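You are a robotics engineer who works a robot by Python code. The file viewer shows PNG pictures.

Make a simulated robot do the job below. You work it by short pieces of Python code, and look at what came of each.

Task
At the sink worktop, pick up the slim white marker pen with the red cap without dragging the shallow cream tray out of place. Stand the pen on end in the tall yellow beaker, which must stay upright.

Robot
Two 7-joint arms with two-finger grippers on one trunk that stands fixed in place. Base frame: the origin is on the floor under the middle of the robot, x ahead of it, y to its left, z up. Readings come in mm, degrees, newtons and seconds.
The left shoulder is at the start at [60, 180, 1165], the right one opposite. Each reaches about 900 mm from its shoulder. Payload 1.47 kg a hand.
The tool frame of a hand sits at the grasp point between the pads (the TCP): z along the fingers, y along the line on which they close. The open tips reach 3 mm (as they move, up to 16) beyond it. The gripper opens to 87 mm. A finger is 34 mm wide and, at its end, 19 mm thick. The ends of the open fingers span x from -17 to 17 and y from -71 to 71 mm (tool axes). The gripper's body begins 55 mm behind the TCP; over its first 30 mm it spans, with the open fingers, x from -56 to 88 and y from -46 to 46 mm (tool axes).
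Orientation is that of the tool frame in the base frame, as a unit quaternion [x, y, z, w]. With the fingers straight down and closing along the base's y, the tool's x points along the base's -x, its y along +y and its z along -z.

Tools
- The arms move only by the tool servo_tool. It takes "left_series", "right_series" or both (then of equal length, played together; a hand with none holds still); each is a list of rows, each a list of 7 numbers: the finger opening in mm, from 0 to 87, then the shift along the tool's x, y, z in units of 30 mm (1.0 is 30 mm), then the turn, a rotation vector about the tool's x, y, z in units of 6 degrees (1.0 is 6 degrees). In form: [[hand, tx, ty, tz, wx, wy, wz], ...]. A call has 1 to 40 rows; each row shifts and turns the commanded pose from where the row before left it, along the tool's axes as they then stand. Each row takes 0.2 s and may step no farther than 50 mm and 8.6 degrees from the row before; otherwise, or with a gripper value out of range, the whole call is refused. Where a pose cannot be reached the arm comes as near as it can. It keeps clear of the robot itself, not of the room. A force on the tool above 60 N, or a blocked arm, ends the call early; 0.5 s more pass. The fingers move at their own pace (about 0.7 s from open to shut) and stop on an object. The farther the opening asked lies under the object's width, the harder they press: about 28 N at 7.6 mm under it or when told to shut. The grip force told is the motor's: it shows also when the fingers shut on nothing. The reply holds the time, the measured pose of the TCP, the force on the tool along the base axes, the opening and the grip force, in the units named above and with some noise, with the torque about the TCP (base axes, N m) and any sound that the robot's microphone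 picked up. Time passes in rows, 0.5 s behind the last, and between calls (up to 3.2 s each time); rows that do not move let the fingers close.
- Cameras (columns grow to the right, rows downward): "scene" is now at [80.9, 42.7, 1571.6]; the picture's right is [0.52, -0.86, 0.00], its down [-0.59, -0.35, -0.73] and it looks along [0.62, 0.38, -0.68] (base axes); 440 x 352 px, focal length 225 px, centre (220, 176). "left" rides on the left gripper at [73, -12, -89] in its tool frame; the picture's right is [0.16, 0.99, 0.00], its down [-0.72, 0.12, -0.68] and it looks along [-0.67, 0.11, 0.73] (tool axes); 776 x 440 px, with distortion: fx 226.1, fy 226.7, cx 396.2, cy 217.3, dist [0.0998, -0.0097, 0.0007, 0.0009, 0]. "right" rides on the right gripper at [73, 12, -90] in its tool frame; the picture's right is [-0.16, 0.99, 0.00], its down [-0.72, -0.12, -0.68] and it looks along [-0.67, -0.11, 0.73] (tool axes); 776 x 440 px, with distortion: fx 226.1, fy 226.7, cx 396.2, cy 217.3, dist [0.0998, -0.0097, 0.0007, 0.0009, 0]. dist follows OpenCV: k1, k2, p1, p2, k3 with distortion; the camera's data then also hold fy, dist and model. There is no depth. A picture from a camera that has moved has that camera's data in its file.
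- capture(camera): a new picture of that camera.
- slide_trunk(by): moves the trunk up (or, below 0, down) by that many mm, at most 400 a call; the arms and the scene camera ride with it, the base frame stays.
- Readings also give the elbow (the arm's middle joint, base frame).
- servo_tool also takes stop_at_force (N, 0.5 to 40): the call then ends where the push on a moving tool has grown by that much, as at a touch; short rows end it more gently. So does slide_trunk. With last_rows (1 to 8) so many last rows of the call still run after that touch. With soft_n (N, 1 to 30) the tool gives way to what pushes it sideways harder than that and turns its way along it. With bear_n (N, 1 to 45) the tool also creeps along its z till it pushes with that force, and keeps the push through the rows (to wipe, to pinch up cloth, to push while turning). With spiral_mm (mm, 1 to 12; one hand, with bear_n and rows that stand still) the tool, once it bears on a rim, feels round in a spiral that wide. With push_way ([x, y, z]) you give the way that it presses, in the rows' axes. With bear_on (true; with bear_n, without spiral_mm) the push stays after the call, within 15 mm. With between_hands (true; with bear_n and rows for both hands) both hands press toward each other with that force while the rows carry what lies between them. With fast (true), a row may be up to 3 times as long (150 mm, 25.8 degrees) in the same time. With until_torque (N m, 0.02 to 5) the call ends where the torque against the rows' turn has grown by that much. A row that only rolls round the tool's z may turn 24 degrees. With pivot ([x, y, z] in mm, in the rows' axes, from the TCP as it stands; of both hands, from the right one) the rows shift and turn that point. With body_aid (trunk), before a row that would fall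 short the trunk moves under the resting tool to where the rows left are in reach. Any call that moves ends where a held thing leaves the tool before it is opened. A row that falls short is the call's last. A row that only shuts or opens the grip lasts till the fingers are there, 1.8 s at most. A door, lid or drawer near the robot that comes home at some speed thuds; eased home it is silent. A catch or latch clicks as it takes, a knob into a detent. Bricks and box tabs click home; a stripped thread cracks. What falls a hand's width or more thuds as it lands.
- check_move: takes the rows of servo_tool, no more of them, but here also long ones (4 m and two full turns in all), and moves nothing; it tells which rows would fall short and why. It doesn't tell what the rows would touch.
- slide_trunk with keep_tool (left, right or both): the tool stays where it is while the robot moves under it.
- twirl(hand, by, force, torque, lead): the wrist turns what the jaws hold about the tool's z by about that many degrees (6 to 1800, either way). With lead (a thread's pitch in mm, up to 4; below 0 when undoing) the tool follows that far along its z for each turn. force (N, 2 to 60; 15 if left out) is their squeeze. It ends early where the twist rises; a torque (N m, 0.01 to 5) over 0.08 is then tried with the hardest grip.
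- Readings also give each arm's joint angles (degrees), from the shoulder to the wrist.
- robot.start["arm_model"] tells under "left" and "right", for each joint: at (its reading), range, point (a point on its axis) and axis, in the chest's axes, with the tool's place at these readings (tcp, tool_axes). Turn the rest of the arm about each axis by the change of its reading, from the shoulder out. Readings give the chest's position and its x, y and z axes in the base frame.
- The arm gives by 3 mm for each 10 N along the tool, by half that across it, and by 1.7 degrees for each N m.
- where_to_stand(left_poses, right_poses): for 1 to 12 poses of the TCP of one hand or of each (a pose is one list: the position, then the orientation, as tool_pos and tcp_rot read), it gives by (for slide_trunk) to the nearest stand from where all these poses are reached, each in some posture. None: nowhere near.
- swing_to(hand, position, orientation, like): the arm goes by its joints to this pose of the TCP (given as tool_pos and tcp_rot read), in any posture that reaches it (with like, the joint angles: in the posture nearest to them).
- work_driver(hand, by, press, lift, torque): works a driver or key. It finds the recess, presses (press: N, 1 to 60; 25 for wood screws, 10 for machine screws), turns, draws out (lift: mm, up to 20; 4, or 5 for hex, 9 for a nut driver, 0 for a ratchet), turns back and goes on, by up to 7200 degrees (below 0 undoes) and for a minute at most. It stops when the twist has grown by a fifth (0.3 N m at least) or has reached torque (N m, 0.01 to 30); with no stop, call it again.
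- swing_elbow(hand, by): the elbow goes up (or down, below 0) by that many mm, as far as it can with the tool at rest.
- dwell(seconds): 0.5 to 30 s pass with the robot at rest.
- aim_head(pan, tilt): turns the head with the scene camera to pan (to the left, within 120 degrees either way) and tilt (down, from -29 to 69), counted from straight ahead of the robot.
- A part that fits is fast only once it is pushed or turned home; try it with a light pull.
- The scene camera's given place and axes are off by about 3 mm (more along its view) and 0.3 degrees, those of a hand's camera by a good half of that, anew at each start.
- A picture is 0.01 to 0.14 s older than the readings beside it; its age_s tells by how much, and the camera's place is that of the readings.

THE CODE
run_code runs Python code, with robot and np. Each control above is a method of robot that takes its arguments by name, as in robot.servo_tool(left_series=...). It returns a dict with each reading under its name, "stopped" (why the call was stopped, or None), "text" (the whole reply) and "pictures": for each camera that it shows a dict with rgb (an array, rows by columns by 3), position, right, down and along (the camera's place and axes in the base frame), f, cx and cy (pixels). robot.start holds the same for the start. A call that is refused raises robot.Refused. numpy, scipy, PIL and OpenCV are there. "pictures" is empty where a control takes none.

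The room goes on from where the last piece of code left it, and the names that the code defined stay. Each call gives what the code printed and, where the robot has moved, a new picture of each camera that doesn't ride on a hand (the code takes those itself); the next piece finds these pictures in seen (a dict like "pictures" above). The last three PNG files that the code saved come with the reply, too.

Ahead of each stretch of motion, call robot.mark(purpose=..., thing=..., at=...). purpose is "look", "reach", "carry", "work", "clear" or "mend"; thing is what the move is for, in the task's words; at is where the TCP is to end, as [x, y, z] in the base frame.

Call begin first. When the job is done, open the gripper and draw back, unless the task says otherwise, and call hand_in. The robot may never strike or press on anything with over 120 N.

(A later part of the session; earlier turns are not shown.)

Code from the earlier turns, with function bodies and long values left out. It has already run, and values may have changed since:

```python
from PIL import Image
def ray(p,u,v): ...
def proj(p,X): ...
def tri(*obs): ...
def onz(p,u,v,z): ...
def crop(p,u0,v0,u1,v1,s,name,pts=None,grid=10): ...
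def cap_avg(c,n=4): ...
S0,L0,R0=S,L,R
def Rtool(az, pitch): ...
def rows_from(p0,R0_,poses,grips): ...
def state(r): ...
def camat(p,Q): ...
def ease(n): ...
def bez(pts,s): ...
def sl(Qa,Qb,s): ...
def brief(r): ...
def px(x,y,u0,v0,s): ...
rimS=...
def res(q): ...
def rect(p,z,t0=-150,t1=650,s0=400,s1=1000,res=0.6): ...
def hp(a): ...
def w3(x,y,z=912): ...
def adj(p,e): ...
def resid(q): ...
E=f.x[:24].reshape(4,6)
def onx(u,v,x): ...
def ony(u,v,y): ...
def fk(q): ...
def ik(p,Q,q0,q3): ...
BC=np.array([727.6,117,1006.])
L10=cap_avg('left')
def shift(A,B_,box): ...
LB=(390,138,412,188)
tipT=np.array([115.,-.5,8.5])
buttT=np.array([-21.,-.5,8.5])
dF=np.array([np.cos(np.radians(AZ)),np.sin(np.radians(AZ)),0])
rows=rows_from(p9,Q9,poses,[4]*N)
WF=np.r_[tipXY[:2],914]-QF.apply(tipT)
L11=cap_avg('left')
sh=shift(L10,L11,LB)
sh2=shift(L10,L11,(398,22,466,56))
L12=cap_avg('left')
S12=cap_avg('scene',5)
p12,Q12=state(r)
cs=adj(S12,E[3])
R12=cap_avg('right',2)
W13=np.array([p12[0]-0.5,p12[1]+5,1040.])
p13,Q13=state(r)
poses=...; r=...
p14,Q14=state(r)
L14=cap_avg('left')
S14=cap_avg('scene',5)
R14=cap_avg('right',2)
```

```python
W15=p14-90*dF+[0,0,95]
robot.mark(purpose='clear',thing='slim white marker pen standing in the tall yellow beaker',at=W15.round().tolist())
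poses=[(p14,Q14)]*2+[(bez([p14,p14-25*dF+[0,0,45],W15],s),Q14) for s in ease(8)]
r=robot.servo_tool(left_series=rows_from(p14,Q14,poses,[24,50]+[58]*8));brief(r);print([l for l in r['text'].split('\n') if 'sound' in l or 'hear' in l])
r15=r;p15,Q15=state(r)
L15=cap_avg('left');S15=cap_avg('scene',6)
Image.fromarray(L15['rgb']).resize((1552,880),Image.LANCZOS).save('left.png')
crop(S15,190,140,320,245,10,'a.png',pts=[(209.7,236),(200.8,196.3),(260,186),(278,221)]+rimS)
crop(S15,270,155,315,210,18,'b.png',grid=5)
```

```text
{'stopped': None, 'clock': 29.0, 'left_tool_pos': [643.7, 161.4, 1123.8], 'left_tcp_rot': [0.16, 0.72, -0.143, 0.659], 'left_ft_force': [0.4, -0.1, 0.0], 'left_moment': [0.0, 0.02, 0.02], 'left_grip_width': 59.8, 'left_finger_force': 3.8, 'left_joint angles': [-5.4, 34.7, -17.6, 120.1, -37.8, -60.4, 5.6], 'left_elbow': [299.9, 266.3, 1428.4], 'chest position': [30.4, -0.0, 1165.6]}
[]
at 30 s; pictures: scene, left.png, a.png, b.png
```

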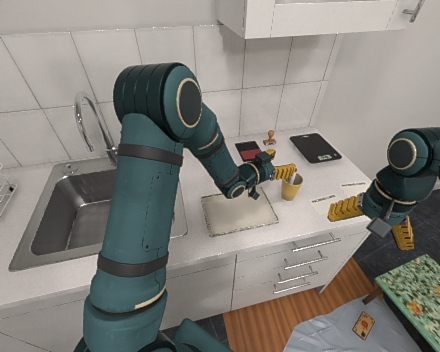

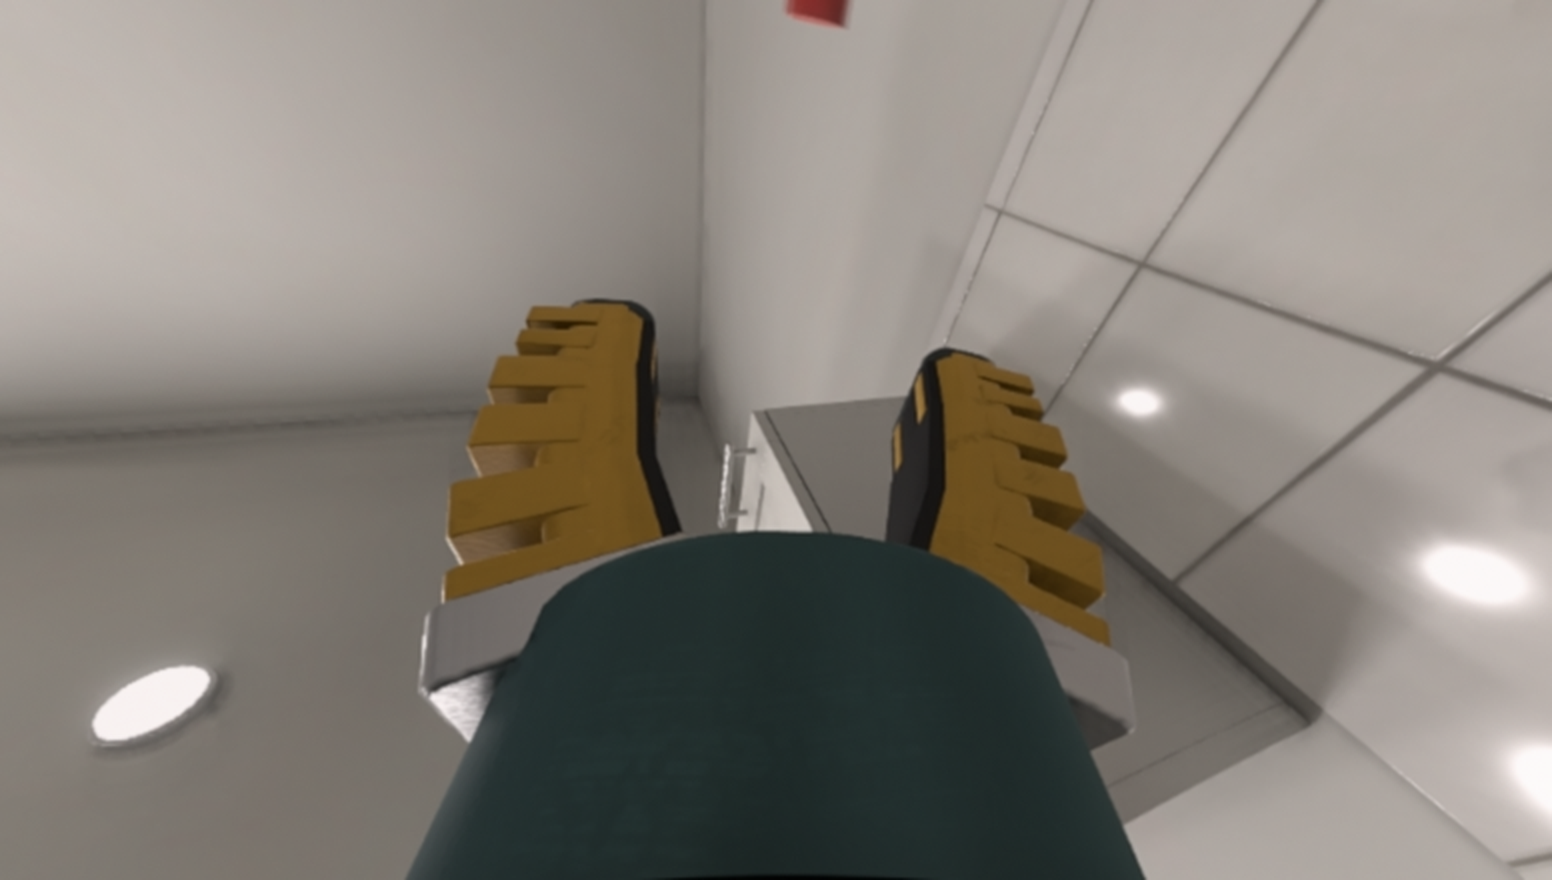

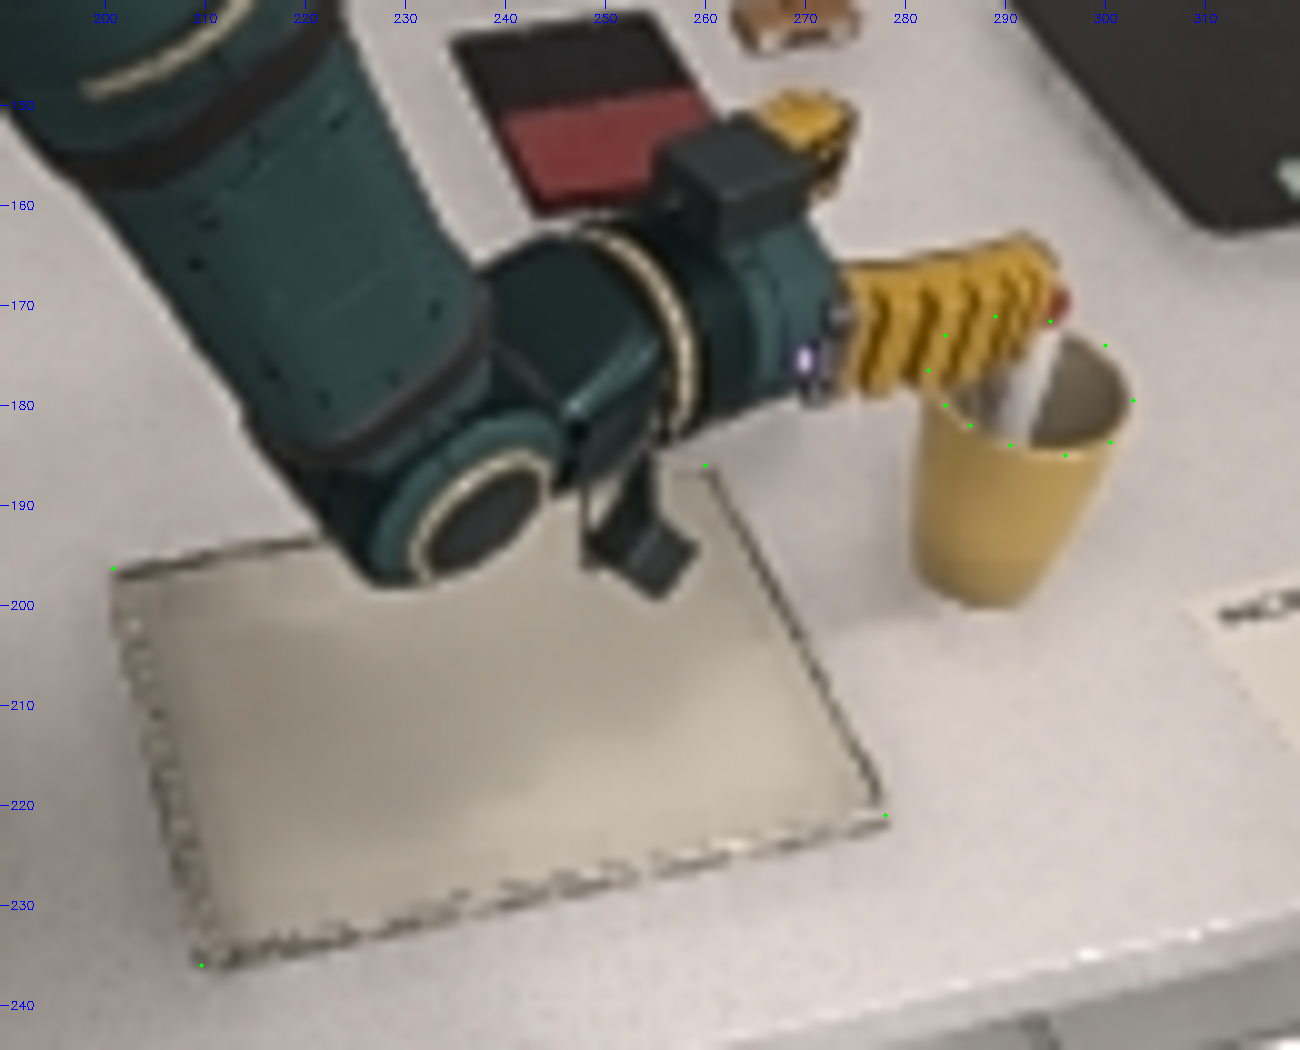

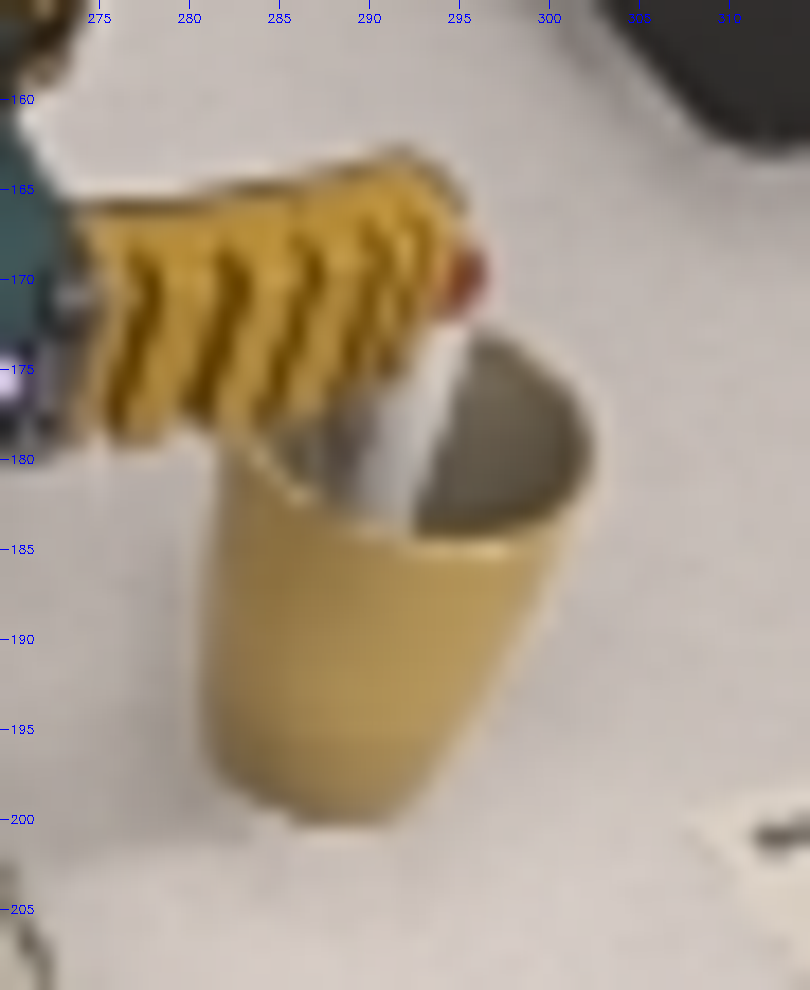

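```python
L16=cap_avg('left',2);S16=cap_avg('scene',5)
crop(L16,360,0,460,50,8,'a.png');crop(S16,190,110,350,245,7,'b.png')
def redc(p):
    a=p['rgb'][:40,340:480].astype(int);m=(a[...,0]-a[...,1]>45);v,u=np.nonzero(m);return u.mean()+340,v.max()
print(redc(L15),redc(L16))
print('pen top',tri((adj(L16,E[1]),redc(L16)[0],redc(L16)[1]-3),(adj(S16,E[3]),294,169.3)))
print('beaker shift px',shift(S0,S16,(278,183,305,203)),'tray shift px',shift(S0,S16,(262,208,282,228)),shift(S0,S16,(202,222,225,240)))
```

```text
(np.float64(408.18151815181517), np.int64(12)) (np.float64(408.2952380952381), np.int64(12))
pen top (array([ 724.2,  121.2, 1048.1]), [0.4, 0.4])
beaker shift px [-0.09  0.03  0.95] tray shift px [ 0.14 -0.03  0.93] [-0.14 -0.03  0.78]
at 30 s; pictures: a.png, b.png
```

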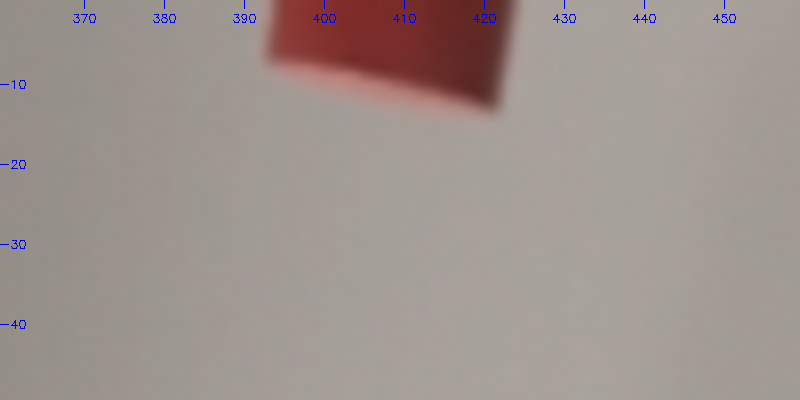

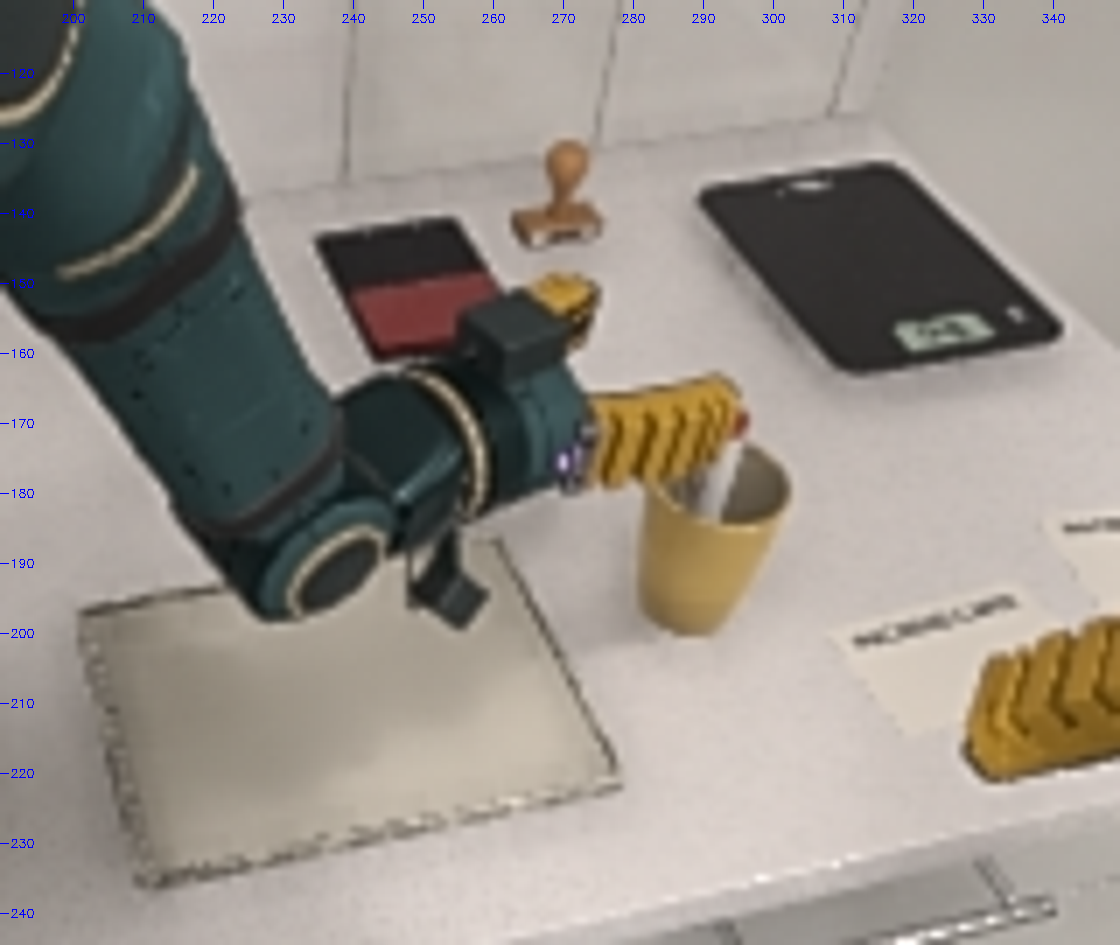

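Request:
hand_in()

```text
Handed in.
```

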